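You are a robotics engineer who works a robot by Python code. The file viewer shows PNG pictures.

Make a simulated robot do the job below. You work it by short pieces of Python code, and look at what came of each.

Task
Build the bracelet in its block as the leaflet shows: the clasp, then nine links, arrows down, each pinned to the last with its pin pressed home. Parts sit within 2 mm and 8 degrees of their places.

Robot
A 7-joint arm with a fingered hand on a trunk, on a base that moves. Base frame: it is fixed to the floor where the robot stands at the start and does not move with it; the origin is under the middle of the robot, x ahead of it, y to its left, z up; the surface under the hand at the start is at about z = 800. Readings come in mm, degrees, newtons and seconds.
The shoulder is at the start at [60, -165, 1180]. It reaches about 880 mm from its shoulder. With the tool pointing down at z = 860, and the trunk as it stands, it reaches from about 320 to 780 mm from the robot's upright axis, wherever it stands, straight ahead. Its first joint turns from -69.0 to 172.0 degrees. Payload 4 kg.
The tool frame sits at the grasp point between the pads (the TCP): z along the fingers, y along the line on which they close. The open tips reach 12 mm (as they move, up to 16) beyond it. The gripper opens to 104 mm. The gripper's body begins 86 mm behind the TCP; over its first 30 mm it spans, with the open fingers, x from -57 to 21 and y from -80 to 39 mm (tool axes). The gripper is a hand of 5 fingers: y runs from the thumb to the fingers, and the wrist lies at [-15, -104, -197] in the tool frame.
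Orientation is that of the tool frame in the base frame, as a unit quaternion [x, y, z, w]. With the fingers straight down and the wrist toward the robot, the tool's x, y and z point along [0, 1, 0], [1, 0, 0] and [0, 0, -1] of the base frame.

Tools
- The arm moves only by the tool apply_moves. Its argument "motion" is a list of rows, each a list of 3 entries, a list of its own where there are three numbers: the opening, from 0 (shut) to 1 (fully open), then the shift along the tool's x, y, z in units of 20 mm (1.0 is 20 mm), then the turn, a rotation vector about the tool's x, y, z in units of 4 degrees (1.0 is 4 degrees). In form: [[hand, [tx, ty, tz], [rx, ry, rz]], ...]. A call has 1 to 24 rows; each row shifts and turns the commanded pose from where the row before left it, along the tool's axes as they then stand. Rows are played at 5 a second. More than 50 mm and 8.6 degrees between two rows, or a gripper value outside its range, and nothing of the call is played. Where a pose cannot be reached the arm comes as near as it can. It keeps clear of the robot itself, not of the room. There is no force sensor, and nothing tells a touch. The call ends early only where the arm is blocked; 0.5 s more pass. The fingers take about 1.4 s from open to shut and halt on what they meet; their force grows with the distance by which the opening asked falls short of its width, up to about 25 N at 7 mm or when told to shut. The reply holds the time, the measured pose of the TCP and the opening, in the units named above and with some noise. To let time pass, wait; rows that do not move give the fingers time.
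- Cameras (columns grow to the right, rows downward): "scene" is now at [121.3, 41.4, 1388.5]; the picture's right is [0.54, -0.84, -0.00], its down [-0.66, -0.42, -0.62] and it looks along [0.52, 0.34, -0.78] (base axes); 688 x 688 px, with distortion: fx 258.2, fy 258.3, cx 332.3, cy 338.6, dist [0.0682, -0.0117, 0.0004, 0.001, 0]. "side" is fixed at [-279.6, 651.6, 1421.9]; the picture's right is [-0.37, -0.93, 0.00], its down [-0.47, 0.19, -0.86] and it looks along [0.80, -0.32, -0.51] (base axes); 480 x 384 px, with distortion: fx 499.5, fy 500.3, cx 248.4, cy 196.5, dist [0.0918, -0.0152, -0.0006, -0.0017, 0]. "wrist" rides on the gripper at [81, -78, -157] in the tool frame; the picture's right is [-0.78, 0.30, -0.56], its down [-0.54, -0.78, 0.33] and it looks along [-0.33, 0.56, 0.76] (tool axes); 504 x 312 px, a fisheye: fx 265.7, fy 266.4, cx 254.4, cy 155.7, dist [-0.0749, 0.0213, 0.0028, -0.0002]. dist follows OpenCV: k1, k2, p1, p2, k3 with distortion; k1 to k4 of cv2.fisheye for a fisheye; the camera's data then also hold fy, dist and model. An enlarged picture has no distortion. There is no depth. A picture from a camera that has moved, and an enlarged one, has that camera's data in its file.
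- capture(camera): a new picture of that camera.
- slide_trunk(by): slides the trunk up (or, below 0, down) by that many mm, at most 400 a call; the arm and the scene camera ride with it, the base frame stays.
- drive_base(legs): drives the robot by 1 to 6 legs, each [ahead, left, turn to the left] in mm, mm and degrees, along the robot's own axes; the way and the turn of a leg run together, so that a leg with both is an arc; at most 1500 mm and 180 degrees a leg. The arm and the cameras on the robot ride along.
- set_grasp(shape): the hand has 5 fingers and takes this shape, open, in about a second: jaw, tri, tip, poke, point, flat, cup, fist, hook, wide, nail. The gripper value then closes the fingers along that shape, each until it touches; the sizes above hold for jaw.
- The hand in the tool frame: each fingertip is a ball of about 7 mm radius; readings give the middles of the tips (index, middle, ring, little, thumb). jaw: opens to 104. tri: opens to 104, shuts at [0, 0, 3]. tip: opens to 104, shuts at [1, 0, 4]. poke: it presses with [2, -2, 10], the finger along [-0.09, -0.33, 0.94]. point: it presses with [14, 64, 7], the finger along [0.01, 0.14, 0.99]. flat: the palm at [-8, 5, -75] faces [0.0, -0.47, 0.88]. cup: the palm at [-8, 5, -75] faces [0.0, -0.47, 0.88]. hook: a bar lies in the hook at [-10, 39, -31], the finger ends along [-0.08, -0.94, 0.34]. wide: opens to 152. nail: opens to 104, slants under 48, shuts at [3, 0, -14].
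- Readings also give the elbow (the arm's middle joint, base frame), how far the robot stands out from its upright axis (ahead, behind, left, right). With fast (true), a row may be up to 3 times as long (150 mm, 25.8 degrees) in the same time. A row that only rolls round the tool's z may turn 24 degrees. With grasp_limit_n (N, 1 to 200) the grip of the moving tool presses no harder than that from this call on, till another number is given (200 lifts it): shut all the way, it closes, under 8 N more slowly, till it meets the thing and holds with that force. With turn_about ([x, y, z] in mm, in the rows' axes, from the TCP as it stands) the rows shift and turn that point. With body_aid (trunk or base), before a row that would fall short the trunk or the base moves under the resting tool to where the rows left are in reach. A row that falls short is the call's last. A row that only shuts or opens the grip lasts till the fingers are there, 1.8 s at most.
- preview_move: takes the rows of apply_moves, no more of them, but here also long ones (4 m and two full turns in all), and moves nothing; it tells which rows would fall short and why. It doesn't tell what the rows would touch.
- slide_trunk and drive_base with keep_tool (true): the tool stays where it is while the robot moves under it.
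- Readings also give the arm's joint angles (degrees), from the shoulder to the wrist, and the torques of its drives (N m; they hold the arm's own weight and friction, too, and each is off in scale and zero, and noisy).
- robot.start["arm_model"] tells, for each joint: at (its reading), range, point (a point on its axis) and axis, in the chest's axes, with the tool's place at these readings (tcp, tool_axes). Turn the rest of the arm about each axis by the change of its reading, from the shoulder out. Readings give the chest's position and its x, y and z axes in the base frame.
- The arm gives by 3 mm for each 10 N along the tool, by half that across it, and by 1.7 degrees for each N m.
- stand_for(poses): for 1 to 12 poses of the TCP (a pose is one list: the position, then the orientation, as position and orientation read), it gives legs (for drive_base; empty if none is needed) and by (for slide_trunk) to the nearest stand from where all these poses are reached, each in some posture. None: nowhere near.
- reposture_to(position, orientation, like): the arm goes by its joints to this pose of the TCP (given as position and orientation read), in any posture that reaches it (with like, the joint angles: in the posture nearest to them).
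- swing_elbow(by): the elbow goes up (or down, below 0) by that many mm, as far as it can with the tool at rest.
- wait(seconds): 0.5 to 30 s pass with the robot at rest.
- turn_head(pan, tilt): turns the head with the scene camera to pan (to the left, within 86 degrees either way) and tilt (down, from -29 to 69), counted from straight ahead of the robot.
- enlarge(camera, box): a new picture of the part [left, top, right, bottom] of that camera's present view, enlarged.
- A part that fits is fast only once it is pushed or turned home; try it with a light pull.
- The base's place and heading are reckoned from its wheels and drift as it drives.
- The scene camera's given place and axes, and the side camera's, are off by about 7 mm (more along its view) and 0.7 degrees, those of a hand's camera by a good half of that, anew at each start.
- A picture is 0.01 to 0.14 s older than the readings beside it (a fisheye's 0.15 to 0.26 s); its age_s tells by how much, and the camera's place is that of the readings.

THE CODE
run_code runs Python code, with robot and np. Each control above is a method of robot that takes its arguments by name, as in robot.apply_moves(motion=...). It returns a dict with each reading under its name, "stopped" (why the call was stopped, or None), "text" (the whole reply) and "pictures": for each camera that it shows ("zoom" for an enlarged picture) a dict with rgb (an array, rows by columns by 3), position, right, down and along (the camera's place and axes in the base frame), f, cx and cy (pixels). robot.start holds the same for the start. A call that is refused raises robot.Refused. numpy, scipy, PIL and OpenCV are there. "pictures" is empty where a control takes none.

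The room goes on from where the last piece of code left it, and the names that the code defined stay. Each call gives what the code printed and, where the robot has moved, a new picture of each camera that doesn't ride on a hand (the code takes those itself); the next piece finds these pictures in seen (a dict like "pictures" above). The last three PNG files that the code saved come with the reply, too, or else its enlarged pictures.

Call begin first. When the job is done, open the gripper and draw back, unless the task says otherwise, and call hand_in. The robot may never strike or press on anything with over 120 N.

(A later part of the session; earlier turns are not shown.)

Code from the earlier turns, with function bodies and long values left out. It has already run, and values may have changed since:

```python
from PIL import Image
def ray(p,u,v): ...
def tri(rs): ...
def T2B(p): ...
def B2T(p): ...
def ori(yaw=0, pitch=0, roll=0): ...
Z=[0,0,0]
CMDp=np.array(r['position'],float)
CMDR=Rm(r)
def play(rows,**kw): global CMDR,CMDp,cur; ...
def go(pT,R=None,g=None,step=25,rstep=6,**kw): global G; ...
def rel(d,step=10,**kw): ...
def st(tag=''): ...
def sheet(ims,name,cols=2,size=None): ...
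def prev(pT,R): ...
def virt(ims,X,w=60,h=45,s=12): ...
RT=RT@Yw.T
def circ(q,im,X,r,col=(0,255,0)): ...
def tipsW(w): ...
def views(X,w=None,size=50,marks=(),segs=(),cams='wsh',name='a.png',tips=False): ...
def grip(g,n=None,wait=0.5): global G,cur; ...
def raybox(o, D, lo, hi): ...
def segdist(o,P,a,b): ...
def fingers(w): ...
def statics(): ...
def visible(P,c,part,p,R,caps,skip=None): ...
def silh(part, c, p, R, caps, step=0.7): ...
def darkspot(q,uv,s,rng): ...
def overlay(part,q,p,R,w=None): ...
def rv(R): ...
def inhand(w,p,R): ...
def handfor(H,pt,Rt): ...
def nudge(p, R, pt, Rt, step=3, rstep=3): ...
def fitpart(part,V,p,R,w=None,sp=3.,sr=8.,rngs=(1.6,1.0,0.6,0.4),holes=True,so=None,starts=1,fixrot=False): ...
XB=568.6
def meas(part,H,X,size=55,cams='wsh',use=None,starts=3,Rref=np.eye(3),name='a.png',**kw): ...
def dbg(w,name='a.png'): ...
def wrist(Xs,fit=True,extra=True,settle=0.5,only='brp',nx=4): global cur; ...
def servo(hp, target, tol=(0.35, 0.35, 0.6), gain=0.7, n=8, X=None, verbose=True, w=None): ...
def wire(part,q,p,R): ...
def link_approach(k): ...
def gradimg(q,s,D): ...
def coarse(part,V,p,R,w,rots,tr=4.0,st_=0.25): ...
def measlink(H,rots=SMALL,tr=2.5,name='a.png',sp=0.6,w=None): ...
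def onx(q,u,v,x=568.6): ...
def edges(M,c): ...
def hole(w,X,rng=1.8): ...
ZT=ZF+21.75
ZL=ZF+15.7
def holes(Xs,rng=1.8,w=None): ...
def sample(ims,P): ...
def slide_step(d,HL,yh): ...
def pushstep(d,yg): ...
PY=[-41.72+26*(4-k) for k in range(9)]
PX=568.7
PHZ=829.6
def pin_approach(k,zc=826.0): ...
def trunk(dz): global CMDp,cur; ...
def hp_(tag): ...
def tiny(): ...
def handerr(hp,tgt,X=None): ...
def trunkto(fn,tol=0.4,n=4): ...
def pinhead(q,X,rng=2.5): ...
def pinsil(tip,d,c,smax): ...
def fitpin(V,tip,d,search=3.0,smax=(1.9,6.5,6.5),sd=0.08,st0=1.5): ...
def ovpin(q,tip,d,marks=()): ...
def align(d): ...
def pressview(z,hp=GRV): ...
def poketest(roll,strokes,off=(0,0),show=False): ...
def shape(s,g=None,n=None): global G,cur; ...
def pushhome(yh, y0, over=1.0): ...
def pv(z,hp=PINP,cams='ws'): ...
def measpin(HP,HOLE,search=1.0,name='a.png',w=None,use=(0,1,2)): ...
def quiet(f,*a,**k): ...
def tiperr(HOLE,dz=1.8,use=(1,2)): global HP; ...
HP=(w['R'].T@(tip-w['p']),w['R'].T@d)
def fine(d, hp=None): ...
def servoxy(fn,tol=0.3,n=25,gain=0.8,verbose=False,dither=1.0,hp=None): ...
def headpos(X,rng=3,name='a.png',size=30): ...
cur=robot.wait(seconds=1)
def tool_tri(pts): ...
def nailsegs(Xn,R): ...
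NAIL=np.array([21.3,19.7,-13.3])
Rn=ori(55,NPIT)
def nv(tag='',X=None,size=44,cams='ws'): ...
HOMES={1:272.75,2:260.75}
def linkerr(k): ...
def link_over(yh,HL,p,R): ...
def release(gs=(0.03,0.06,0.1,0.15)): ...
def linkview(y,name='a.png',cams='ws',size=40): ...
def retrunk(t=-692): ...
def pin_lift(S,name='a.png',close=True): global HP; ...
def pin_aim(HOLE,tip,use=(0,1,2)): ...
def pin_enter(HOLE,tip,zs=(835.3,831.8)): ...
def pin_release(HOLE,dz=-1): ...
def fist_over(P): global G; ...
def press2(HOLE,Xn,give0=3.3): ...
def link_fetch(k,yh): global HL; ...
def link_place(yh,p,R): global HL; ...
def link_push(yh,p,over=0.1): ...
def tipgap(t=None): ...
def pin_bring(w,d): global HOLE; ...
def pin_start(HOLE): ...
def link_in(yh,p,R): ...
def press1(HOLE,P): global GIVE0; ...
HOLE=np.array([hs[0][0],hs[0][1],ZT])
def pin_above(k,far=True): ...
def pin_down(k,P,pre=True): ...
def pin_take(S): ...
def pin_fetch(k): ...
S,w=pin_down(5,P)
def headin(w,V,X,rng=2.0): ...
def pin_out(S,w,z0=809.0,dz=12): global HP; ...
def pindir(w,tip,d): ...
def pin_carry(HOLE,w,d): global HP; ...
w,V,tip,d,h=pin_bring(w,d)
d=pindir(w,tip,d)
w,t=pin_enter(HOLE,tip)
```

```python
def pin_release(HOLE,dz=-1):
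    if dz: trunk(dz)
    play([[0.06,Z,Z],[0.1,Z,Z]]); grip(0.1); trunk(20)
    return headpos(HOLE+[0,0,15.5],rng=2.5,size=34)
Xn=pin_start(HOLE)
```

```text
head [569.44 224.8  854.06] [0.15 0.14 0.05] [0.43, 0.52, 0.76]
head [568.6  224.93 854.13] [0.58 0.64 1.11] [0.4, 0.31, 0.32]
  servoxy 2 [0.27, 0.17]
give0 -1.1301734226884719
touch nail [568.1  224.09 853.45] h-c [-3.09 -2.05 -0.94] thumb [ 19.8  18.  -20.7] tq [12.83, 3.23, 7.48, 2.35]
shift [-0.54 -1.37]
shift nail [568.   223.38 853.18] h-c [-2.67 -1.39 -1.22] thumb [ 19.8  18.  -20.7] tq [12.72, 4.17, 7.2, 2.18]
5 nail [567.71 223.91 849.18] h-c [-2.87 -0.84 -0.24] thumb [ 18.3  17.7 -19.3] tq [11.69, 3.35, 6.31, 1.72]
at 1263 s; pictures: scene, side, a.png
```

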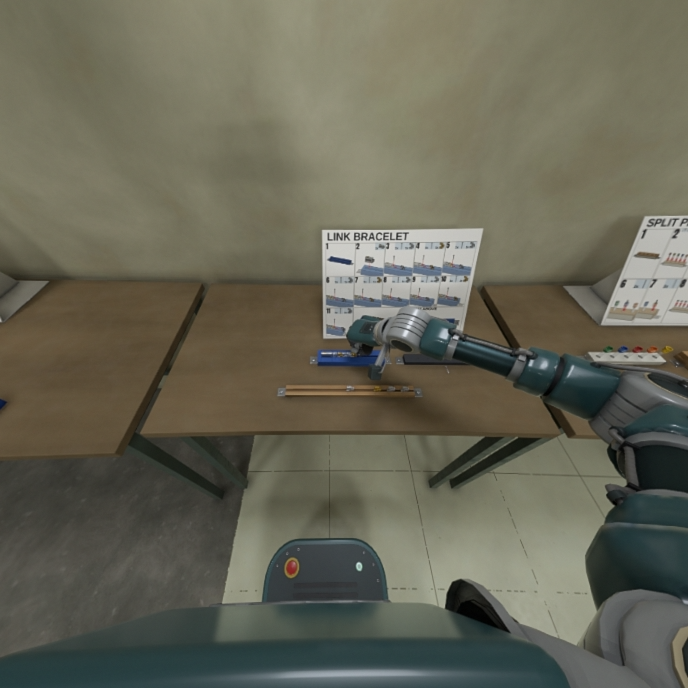

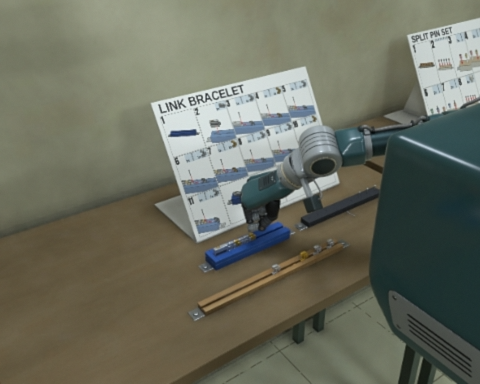

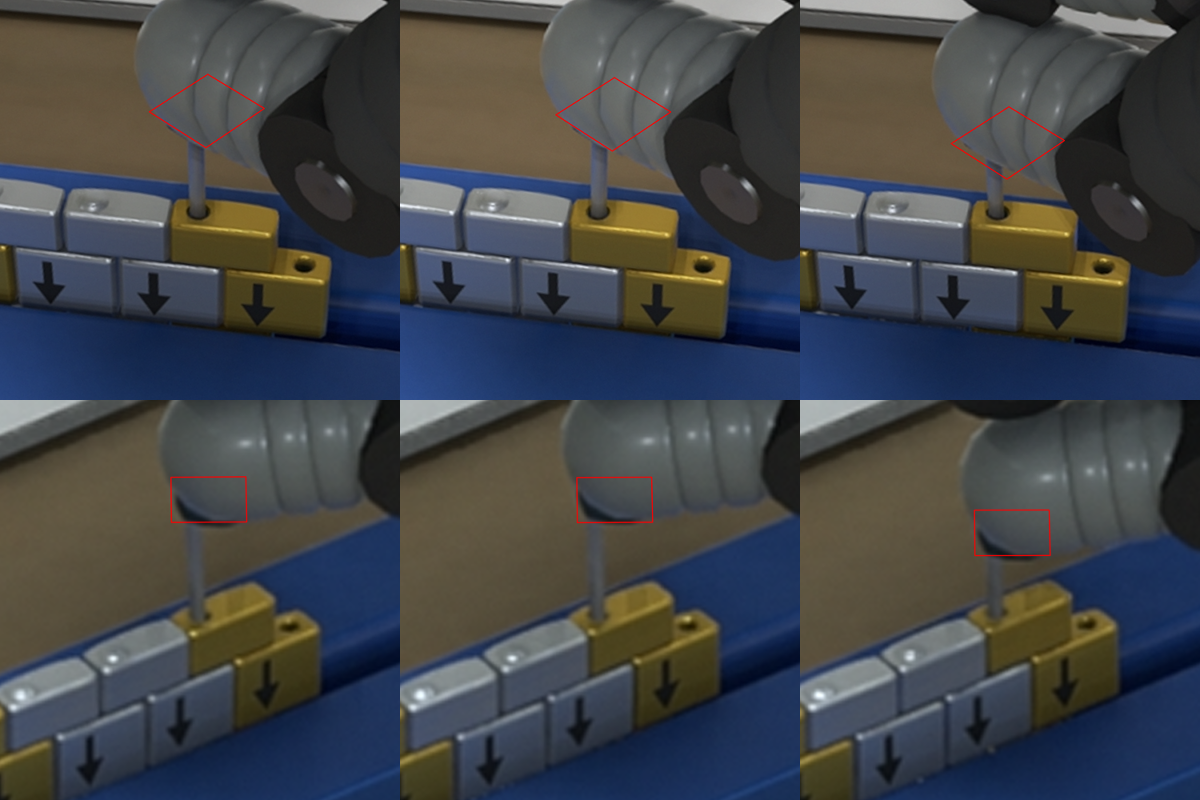

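```python
w=press2(HOLE,Xn,GIVE0)
```

```text
nail [567.63 223.82 845.15] give 0.8 [ 19.2  18.6 -20.4] 11.78
nail [567.54 223.89 842.84] give 2.4 [ 19.6  18.1 -20.4] 10.73
nail [568.   224.47 839.24] give 2.8 [ 19.5  17.5 -19.8] 10.45
nail [567.73 224.17 836.74] give 4.2 [ 19.5  17.5 -19.8] 9.21
nail [567.6  224.18 836.49] give 7.7 [ 19.5  18.  -20.9] 7.08
mid hole [568.41 212.83 831.3 ]
at 1271 s; pictures: scene, side, a.png
```

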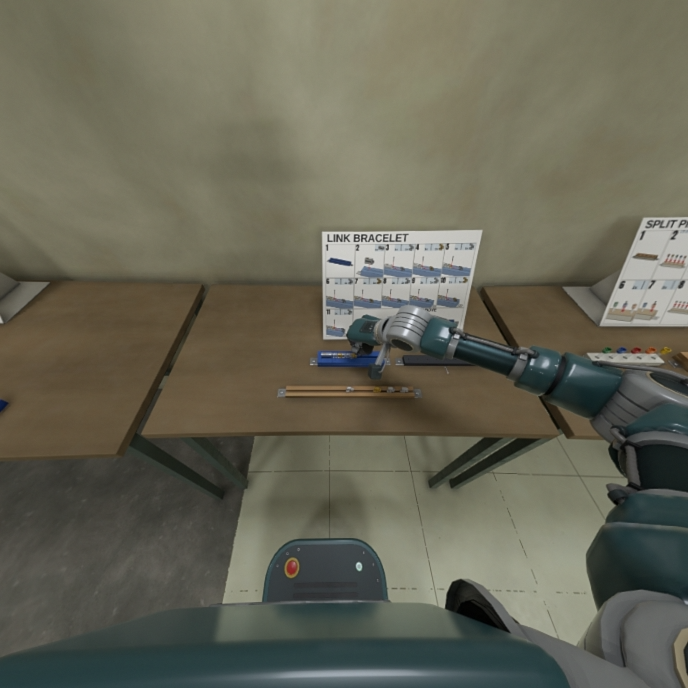

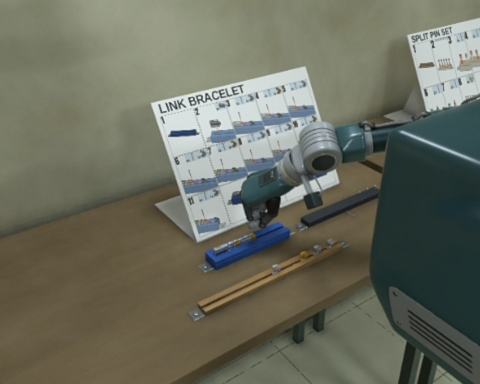

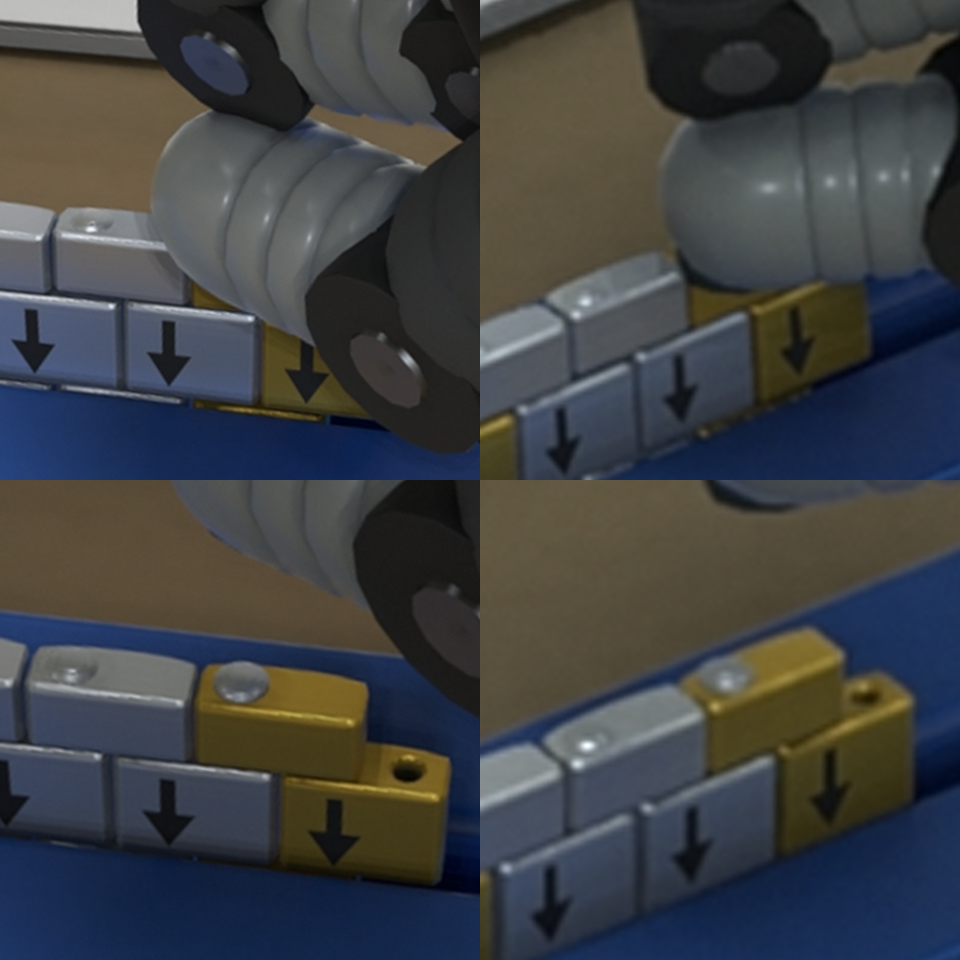

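```python
def repress(y,maxgive=6.0,x=568.5):
    T=np.array([x-0.9,y-1.0,845.]); w=wrist([T-[0,0,8]]); Xn=w['p']+w['R']@NAIL; rel(T-Xn,step=5)
    e,w=servoxy(handerr(NAIL,T,T-[0,0,8]),0.55,10,hp=NAIL); Xn=w['p']+w['R']@NAIL; g0=(w['p']-w['cmd'])[2]
    trunk(837-Xn[2]); tot=Xn[2]-837
    for i in range(3):
        trunk(-2.5); tot+=2.5; w=wrist([T-[0,0,8]]); Xn=w['p']+w['R']@NAIL; gv=(w['p']-w['cmd'])[2]-g0; print('nail',Xn,'give %.1f'%gv,w['tips'][4])
        if gv>maxgive-1.5: break
    w,V0=views([x,y,839],w=w,size=40,cams='ws',name=None)
    trunk(tot+12)
    w,V=views([x,y,834.35],size=34,cams='ws',name=None); print('mid hole',hole(w,np.array([XB,y-12.2,ZL]),1.5))
    sheet(V0+V,'a.png',2,480); return w
w=repress(225.2)
```

```text
servoxy 5 [-0.17, -0.48]
nail [567.5  224.88 836.94] give 2.3 [ 18.6  18.7 -19.8]
nail [567.76 225.15 836.8 ] give 4.5 [ 19.3  18.6 -20.7]
mid hole [568.58 213.25 831.3 ]
at 1281 s; pictures: scene, side, a.png
```

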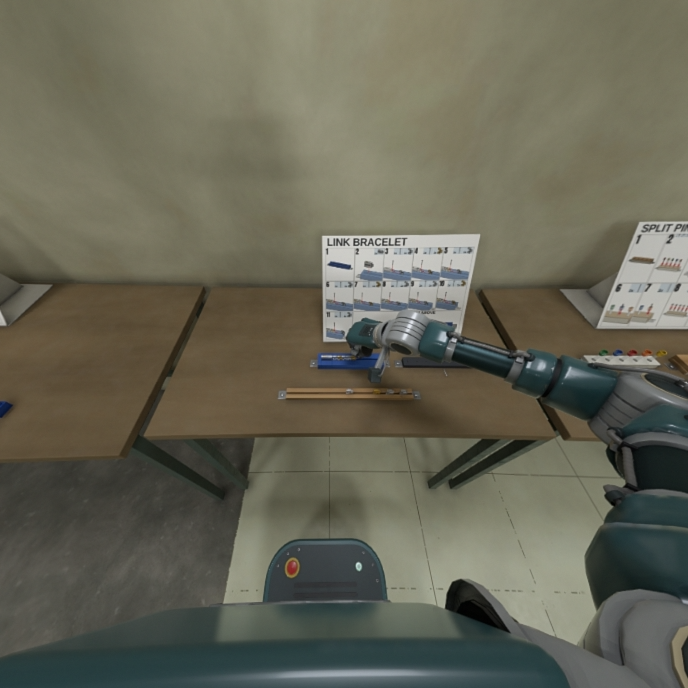

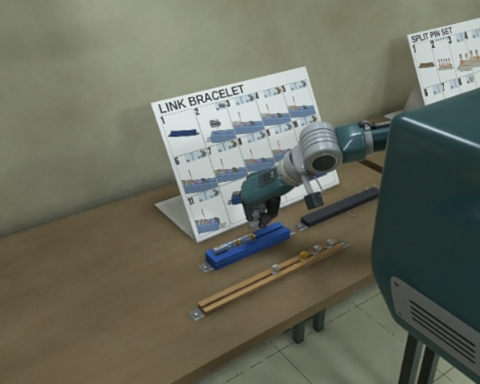

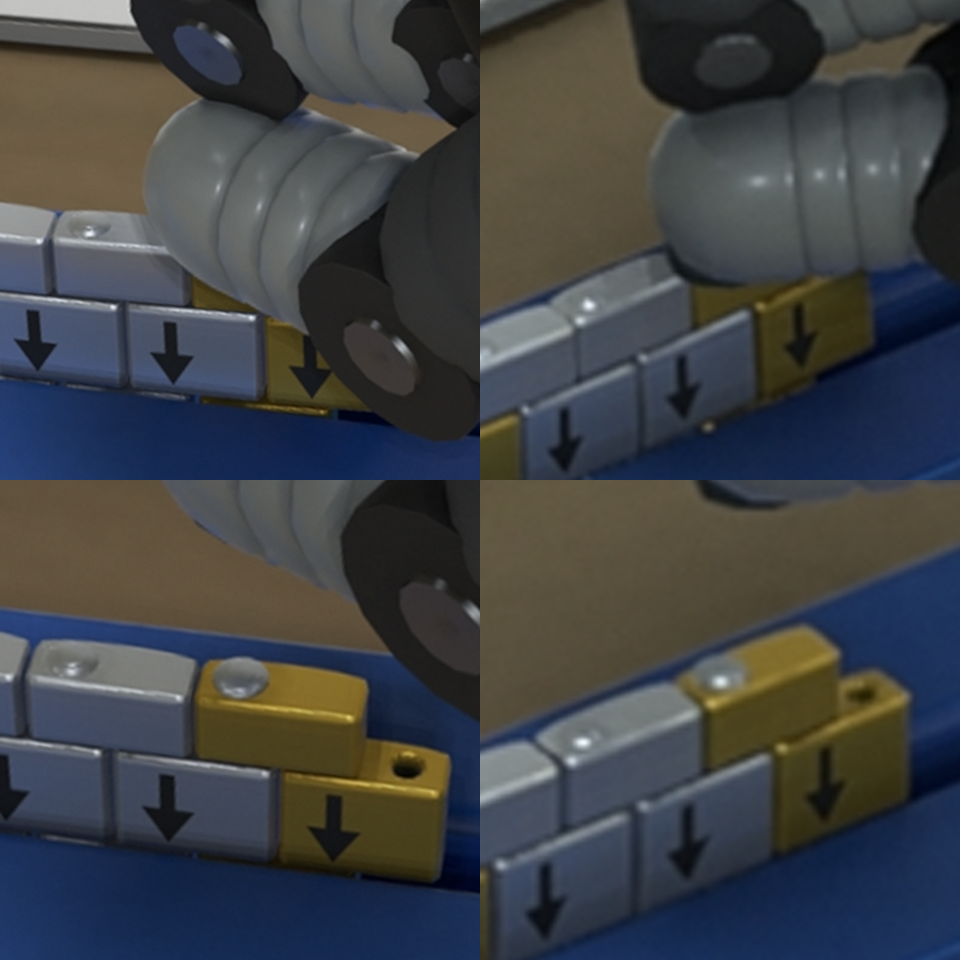

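```python
rel([0,0,30],step=10); retrunk()
for yaw,pit in ((70,-50),(70,-60),(50,-55)):
    R_=ori(yaw,pit); Rt=RT.T@R_; p_=np.array([580,245,878.]); print(yaw,pit,'cam',p_+Rt@[81,-78,-157],'wrist',p_+Rt@[-15,-104,-197]); print(prev(p_,R_))
st(); tiny()
```

```text
70 -50 cam [391.38 230.65 916.87] wrist [ 411.68  195.59 1016.12]
every row is in reach
fingertips at the last pose, as now bent (base frame): [[450.0, 378.0, 908.0], [461.0, 375.0, 919.0], [467.0, 371.0, 934.0], [471.0, 371.0, 947.0], [473.0, 398.0, 872.0]]
70 -60 cam [387.5  232.06 886.35] wrist [391.16 203.06 989.49]
every row is in reach
fingertips at the last pose, as now bent (base frame): [[445.0, 379.0, 899.0], [454.0, 376.0, 912.0], [457.0, 372.0, 928.0], [459.0, 372.0, 941.0], [474.0, 398.0, 867.0]]
50 -55 cam [395.75 297.78 901.7 ] wrist [ 396.12  263.53 1003.28]
every row is in reach
fingertips at the last pose, as now bent (base frame): [[451.0, 396.0, 904.0], [459.0, 390.0, 916.0], [462.0, 385.0, 931.0], [464.0, 384.0, 944.0], [482.0, 406.0, 870.0]]
 T [576.78 194.39 880.  ] err [-3.   -0.46 -2.82] [ 0.43 -0.13  0.27] w 95.8 tips [5.4, -4.4, -58.2] [20.0, 16.8, -19.1] elb [ 283. -119. 1106.]
at 1284 s; pictures: scene, side, a.png
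```

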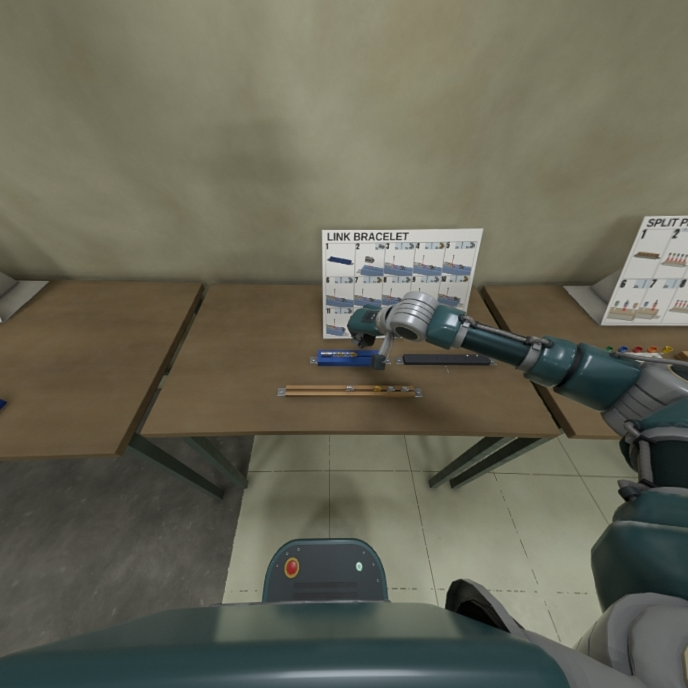

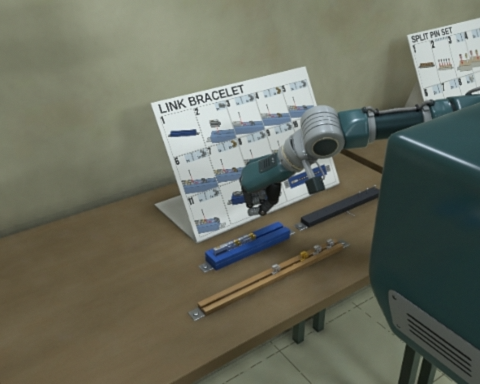

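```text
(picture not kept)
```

```python
go([578,220,886],ori(60,-40),step=12,rstep=4); st()
go([580,235,880],ori(60,-60),step=12,rstep=4); st(); print(cur['joint angles'])
def lowview(ys,name='a.png'):
    w=wrist([[XB,y,835] for y in ys],fit=False); print('cam',w['c'])
    out=[virt([q],[XB,y,834],44,22,22) for q,y in zip(w['ims'],ys)]
    H=np.vstack([o['rgb'] for o in out]); Image.fromarray(np.clip(H*1.3,0,255).astype(np.uint8)).save(name); return w
w=lowview([264,235])
```

```text
T [573.76 221.15 884.1 ] err [-4.24  1.15 -1.9 ] [0.15 0.31 0.24] w 95.8 tips [5.4, -4.4, -58.2] [20.0, 16.8, -19.1] elb [ 290. -103. 1079.]
 T [576.86 233.36 876.1 ] err [-3.14 -1.64 -3.9 ] [0.4  0.05 0.44] w 95.8 tips [5.4, -4.4, -58.2] [20.0, 16.8, -19.1] elb [ 294.  -75. 1039.]
[53.9, 40.9, -87.1, 115.9, -11.0, -64.2, 15.5]
cam [386.56 253.   885.47]
at 1288 s; pictures: scene, side, a.png
```

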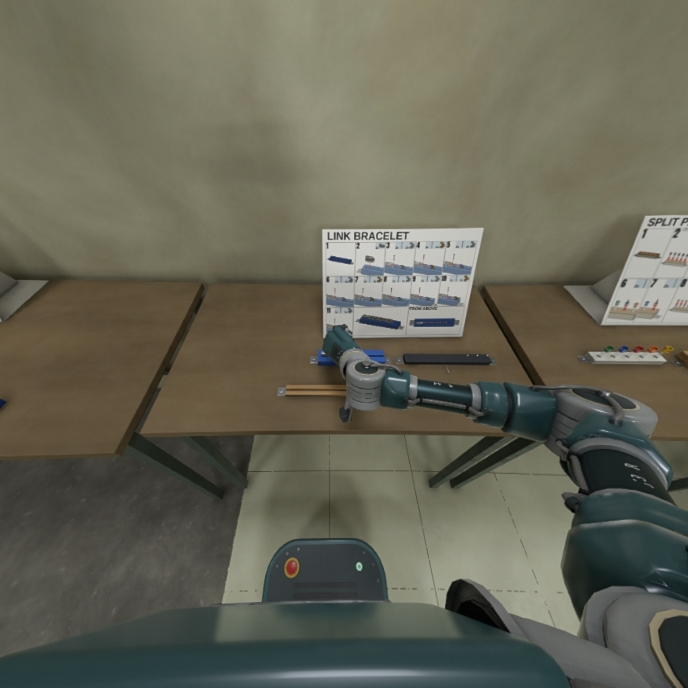

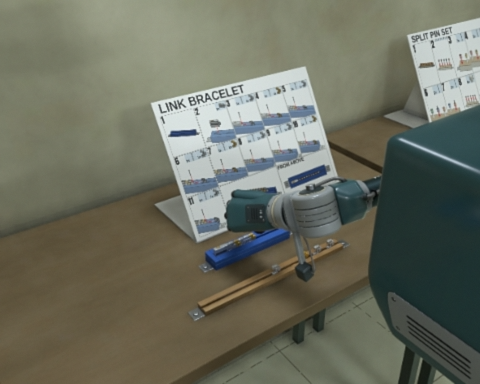

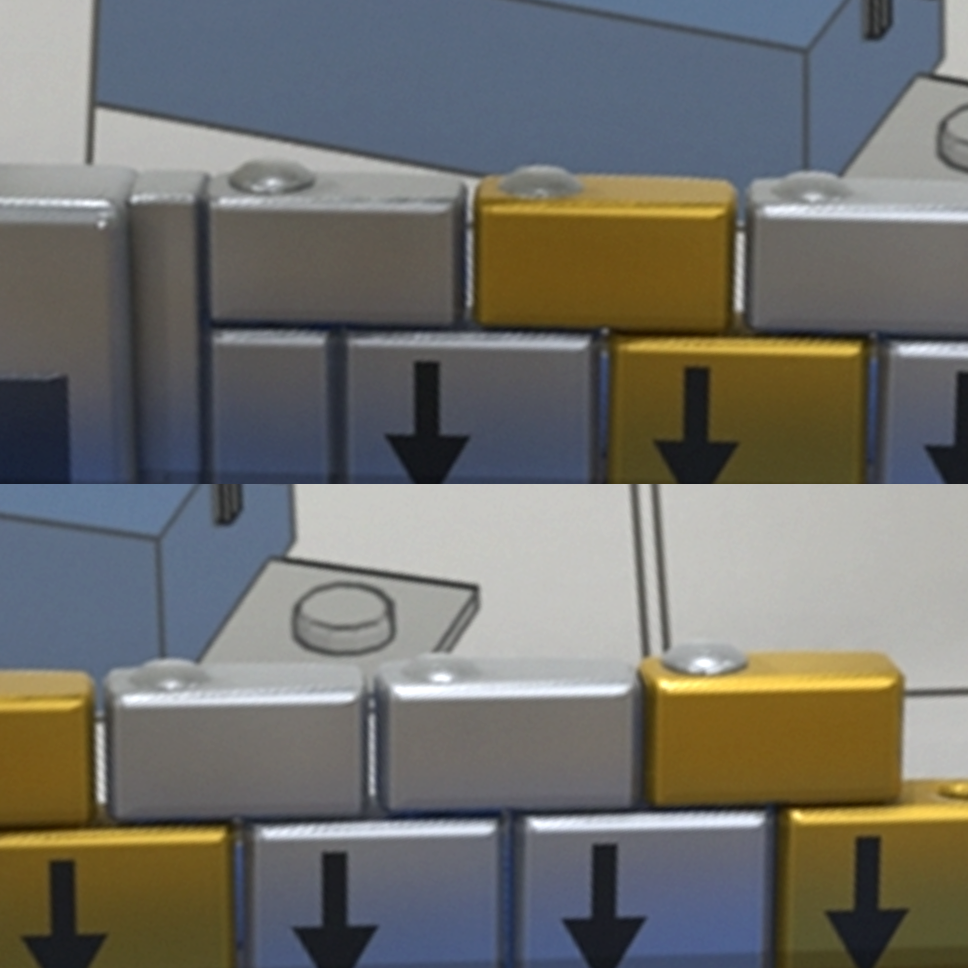

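```python
go([578,220,886],ori(60,-40),step=12,rstep=5); go([570,210,880],Rn,step=12,rstep=5)
yh=HOMES[6]=213.1
p,R=link_fetch(4,yh)
```

```text
e [ 4.33  0.55 -2.22] [468.48 239.06 806.8 ] 196
e [-0.1  -0.1  -0.62] [468.47 239.07 806.8 ] 197
link [566.87 198.16 835.62] [ 0.55  0.69 -0.06] inl 85 [48, 63] pinch [-1.07 -6.77 17.51] rot in hand [ 4.59 -0.73 -3.04] cam 285 0.37
[ 1.3  7.5  3.6 -0.8 -8.9  3.2]
at 1309 s; pictures: scene, side, a.png
```

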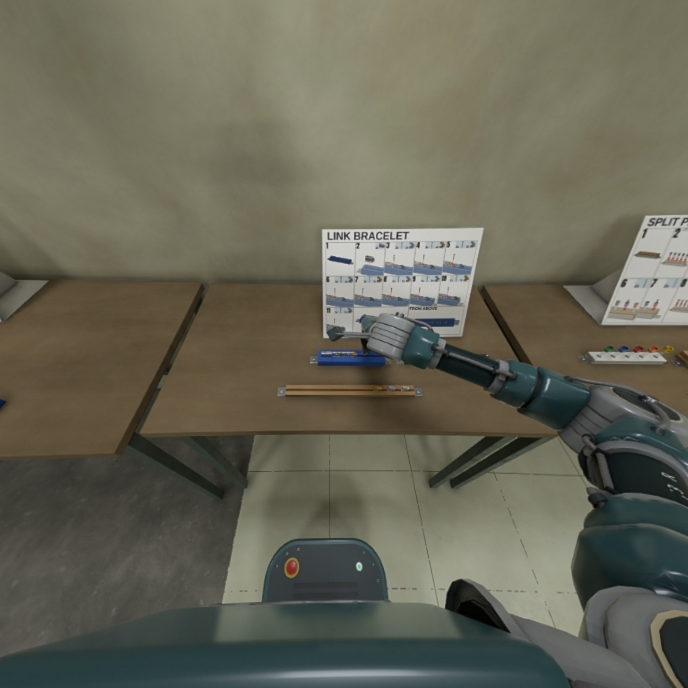

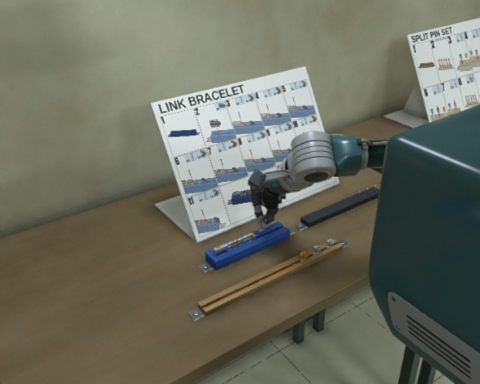

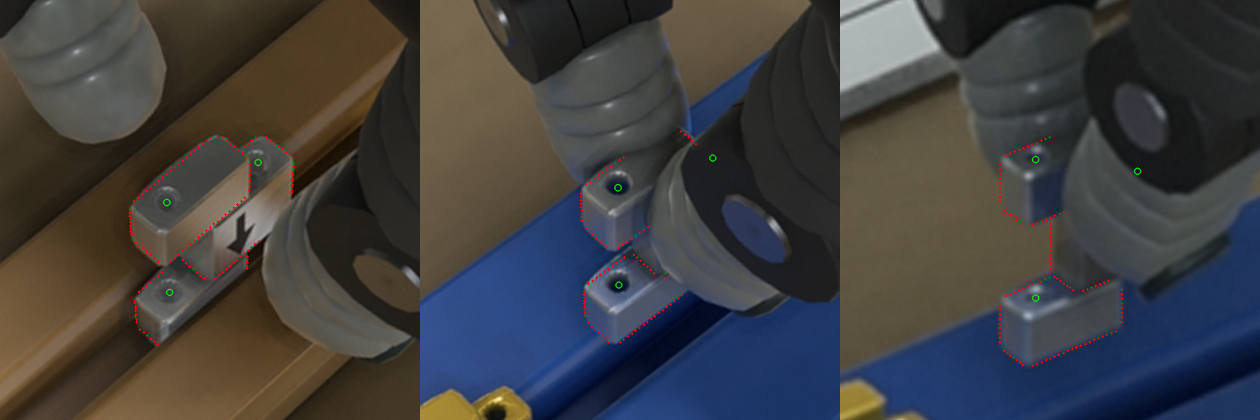

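```python
def sync():
    global CMDp
    w=wrist([B2T(CMDp)+[0,0,-20]]); off=w['p']-w['cmd']; print('sync',off,w['inf']['n'])
    if w['inf']['n']>60: CMDp=T2B(w['p']-[0,0,1.5])
sync()
p,hs=link_in(yh,p,R)
```

```text
sync [-3.1   0.05 -2.74] 292
link [568.21 203.26 826.35] [-0.42  0.19 -2.45] inl 89 [52, 61] pinch [-0.6  -7.01 17.2 ] rot in hand [ 3.22 -0.56 -3.36] cam 207 0.23
[568.24 203.4  819.13] [0.09 0.73 0.59]
link [568.46 202.25 815.87] [ 0.03  0.51 -0.44] 83 [40, 67] top hole [568.66 202.24 837.62]
pushed to [569.87 191.97 831.15] mid hole [568.02 201.41 831.3 ] [ 2.   4.2  4.4  0.  -6.8  3.7]
link [568.   212.94 815.83] [-0.75  0.96  0.87] 88 [64, 66] top hole [568.3  213.27 837.57]
[array([568.4 , 213.16, 837.35]), array([568.26, 201.32, 831.3 ])]
at 1333 s; pictures: scene, side, b.png, a.png
```

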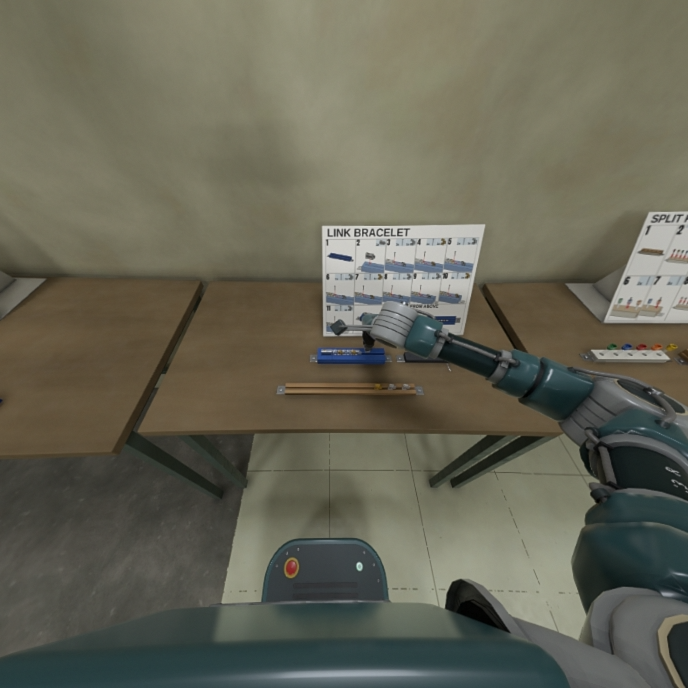

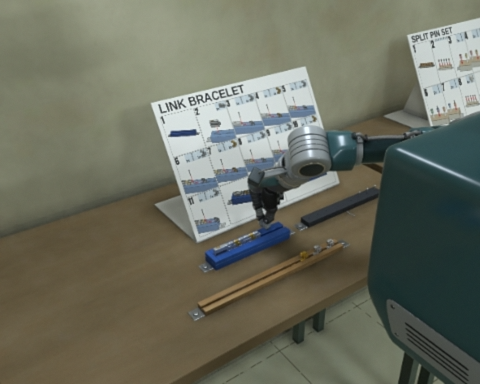

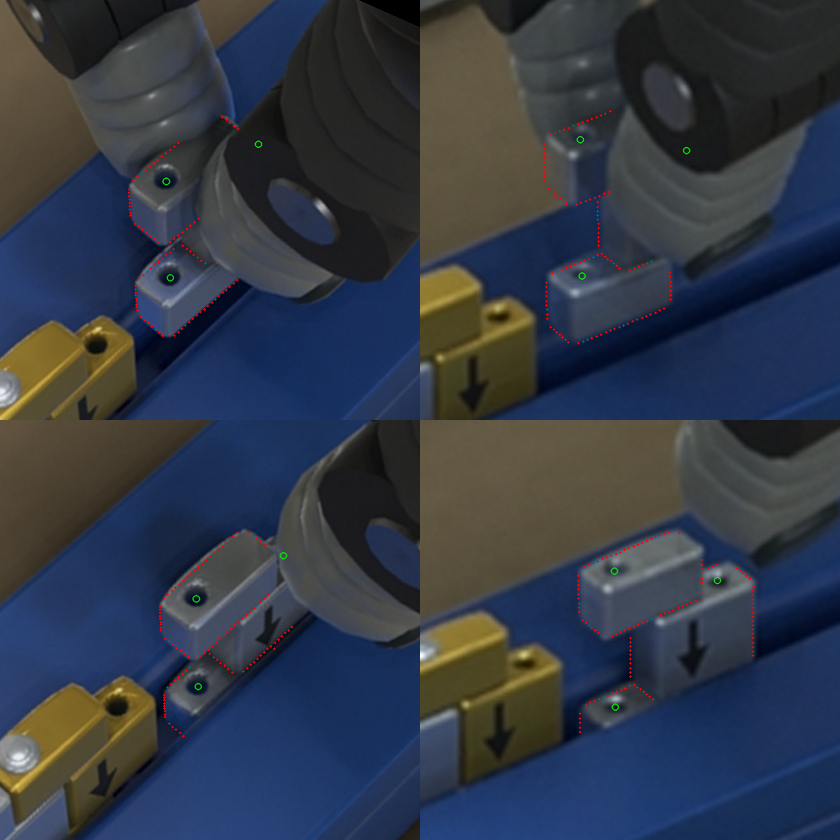

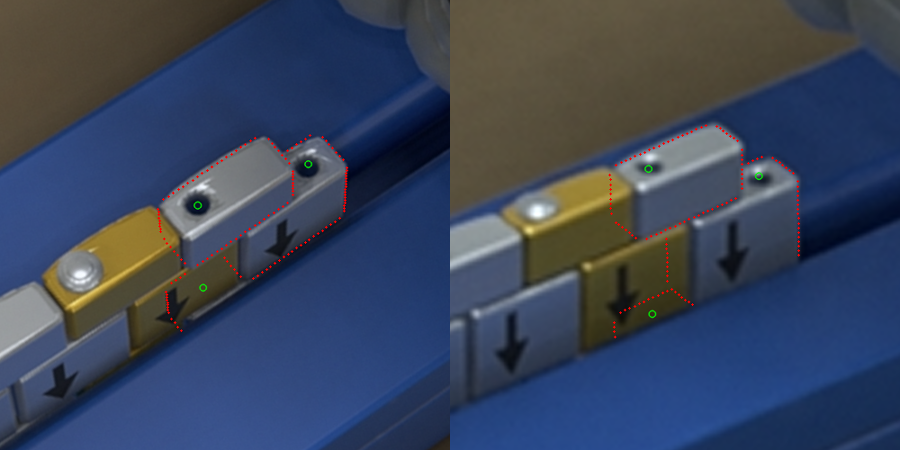

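```python
HOLE=np.array([hs[0][0],hs[0][1],ZT])
def pin_grab(k):
    P,w,V=pin_above(k)
    if np.abs(P-[PX,PY[k],PHZ]).max()>1.2: raise RuntimeError('head?')
    S,w=pin_down(k,P)
    grip(0.02,2,0.5); print('gap',tipgap())
    w,V1=views(S+[0,0,2],size=26,cams='wsh',name=None)
    trunk(4); w,V2=views(S+[0,0,2],size=26,cams='wsh',name=None); print(w['tips'][[0,4]].ravel())
    sheet(V1+V2,'a.png',3,400); return S,w
S,w=pin_grab(6)
```

```text
head [568.27 -93.34 830.03] [0.07 0.19 0.17] [0.89, 0.71, 0.85]
  servoxy 1 [-0.32, 0.24]
  servoxy 2 [0.02, 0.23]
e [ 0.51  0.79 -0.47]
gap 14.240786495134317
[ 0.9  5.6  2.4 -0.1 -8.6  2. ]
at 1349 s; pictures: scene, side, a.png
```

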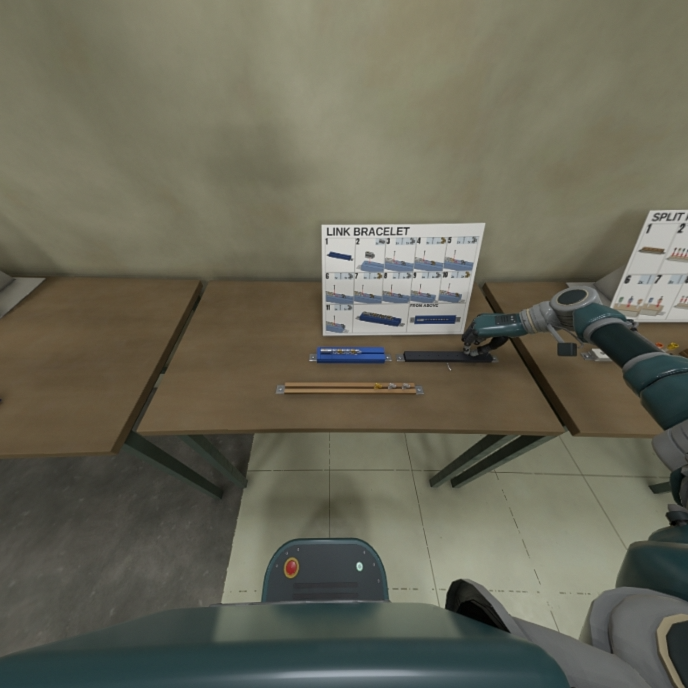

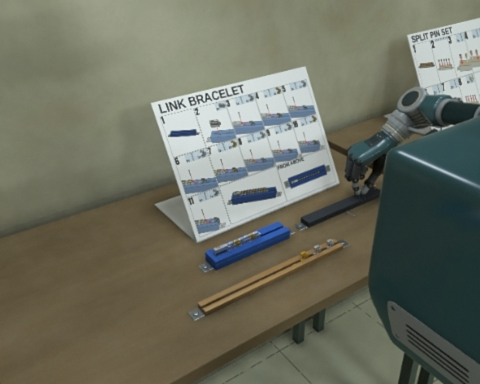

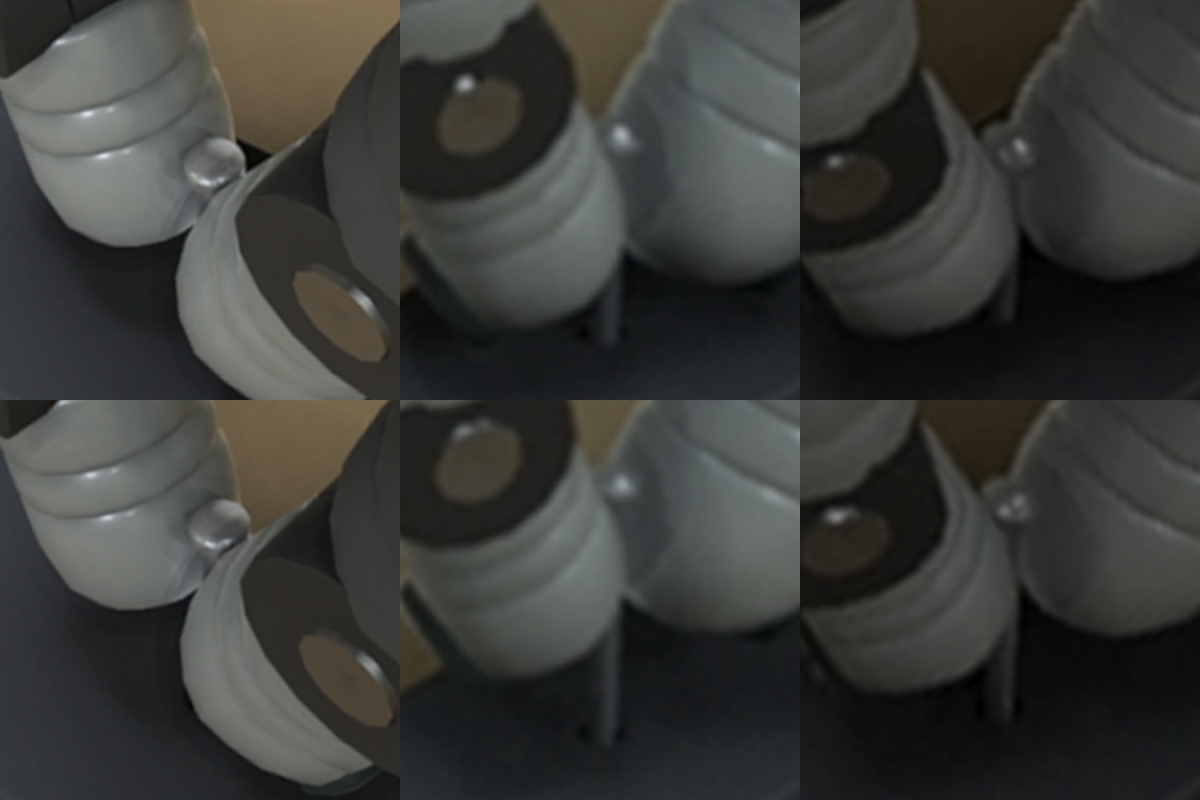

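```python
fr=[]
for t_ in (2,5):
    robot.wait(seconds=t_); w,V=views(S+[0,0,2],size=26,cams='wsh',name=None); fr+=V; print(w['tips'][[0,4]].ravel())
sheet(fr,'a.png',3,400)
```

```text
[ 0.9  5.6  2.4 -0.1 -8.6  2. ]
[ 0.9  5.6  2.4 -0.1 -8.6  2. ]
at 1357 s; pictures: scene, side, a.png
```

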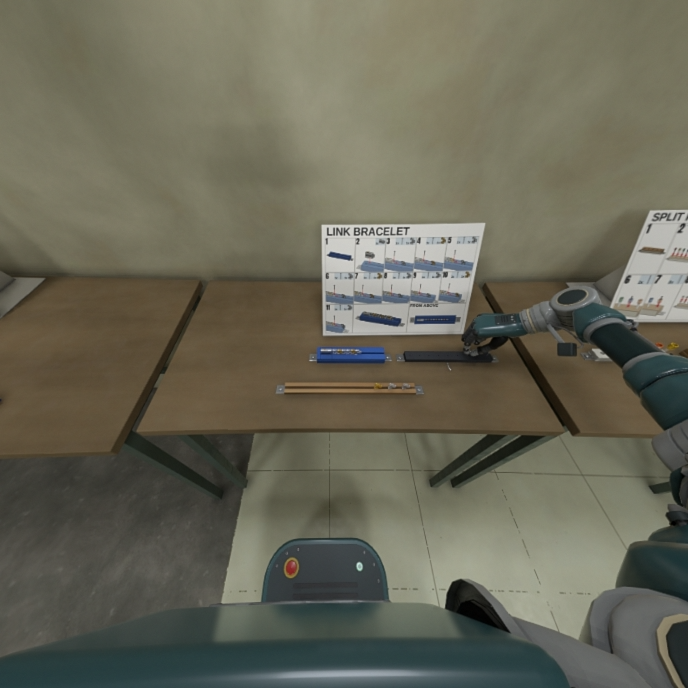

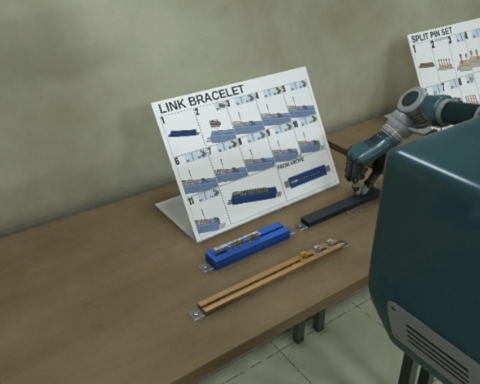

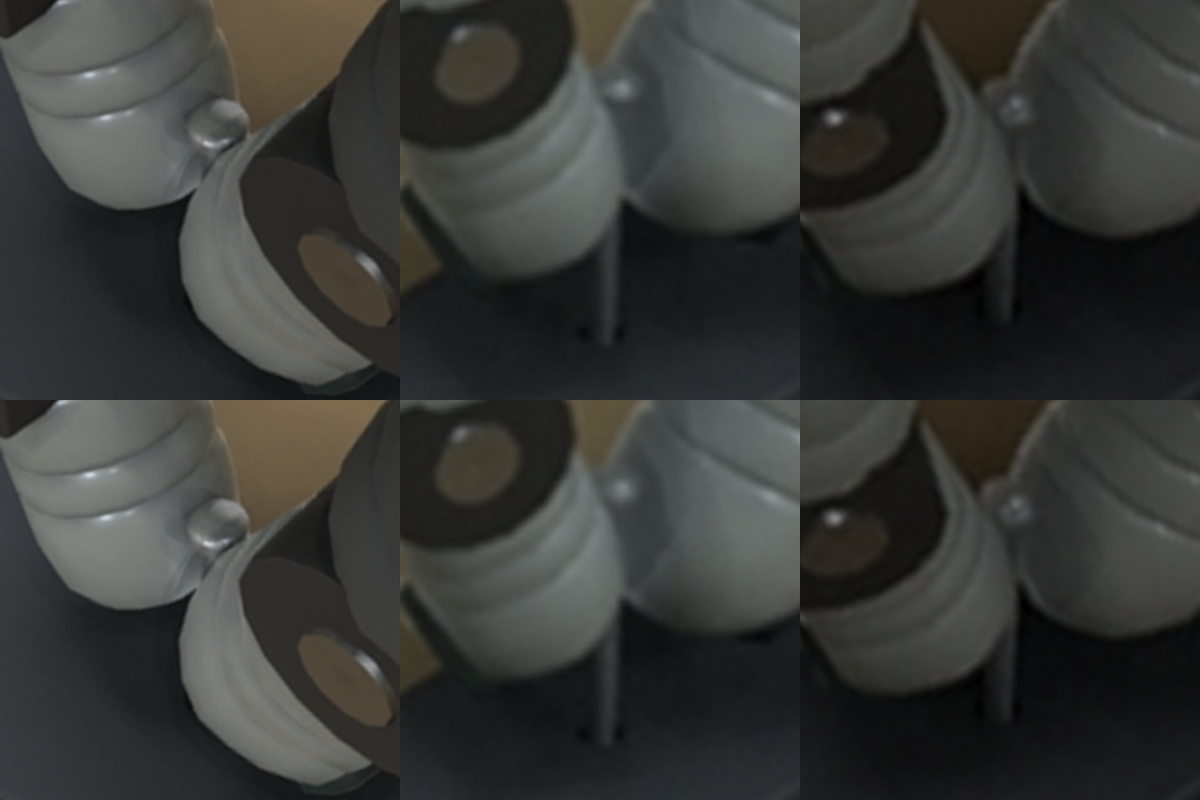

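```python
def pin_go(S,w):
    w,V,tip,d=pin_out(S,w,813.0); sheet([ovpin(q,tip,d) for q in V],'b.png',3,300)
    if not 16.5<HP[0][2]<20.5 or abs(HP[0][0]-1.2)>2: raise RuntimeError('pin?')
    d=pindir(w,tip,d)
    w,V,tip,d,h=pin_bring(w,d); return w,tip
w,tip=pin_go(S,w)
```

```text
pred [568.43 -93.52 825.2 ] tip [568.54 -93.9  825.22] [-1.23 -0.18] [9.4, 22.3, 28.2] HP (array([ 0.68, -2.58, 18.14]), array([ 0.02,  0.12, -0.99])) [ 0.9  5.6  2.4 -0.1 -8.6  2. ]
head [570.43 -93.7  844.14] [0.36 0.95 1.02] [0.45, 0.38, 0.39] L 19.0 dir [5.71 0.59]
pred [568.82 212.7  845.31] fit [568.65 213.39 845.15] [-0.77 -2.32] [10.4, 22.1, 27.7] hole [568.39 213.19 837.35] cam 253 0.3
(array([ 1.07, -2.01, 18.38]), array([ 0.02,  0.08, -1.  ])) [ 0.9  5.6  2.4 -0.4 -8.9  2.8]
  servoxy 2 [0.32, 0.06]
tip [568.08 213.12 839.25] [ 0.79 -1.59] hole [568.38 213.21 837.35] HP [ 0.68 -2.3  17.71] [ 1.8  6.6  3.2 -0.3 -9.4  2. ]
at 1370 s; pictures: scene, side, b.png, a.png
```

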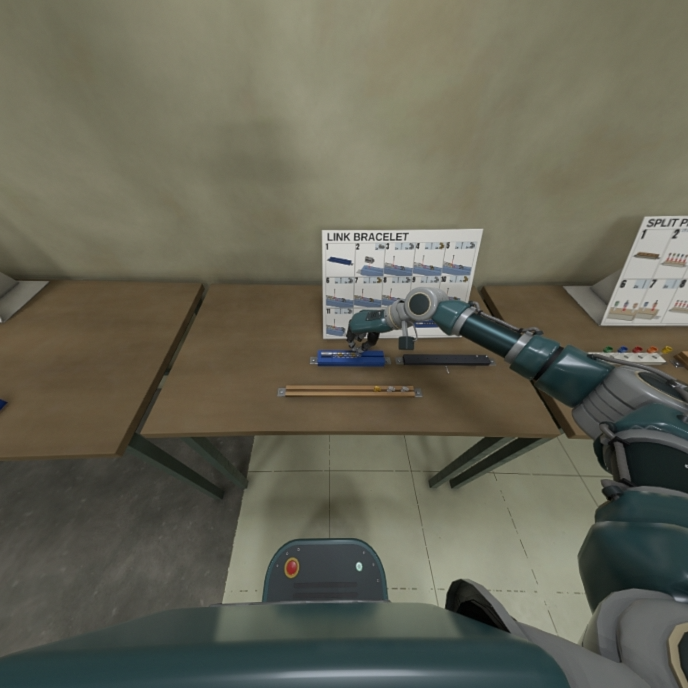

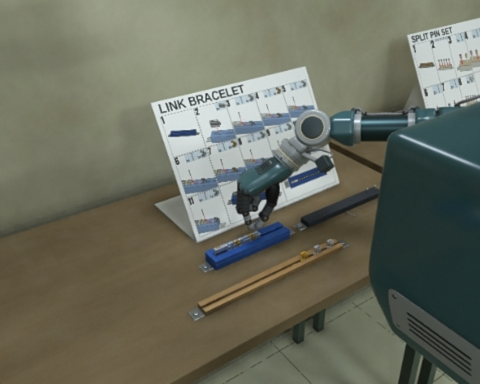

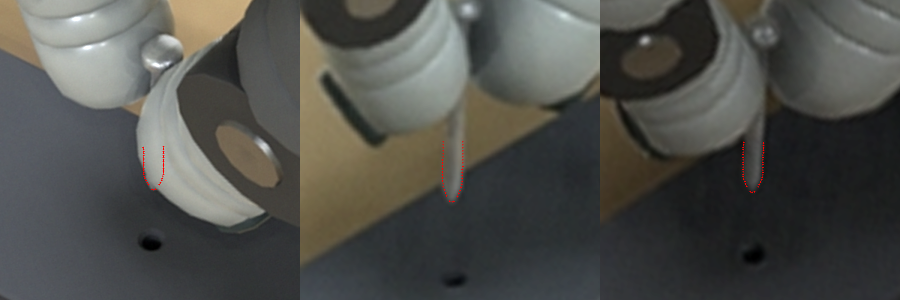

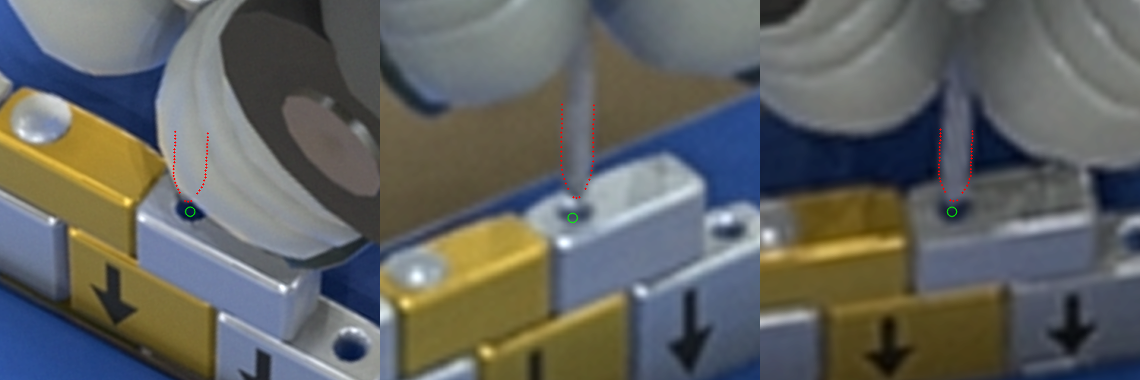

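```python
w,t=pin_enter(HOLE,tip)
```

```text
[568.08 213.03 835.49] [0.05 0.89 1.83] [ 1.8  6.6  3.2 -0.3 -9.4  2. ]
[568.11 213.19 831.76] [0.08 1.05 1.79] [ 0.6  5.7  2.5  0.8 -8.4  1.5]
at 1372 s; pictures: scene, side, a.png
```

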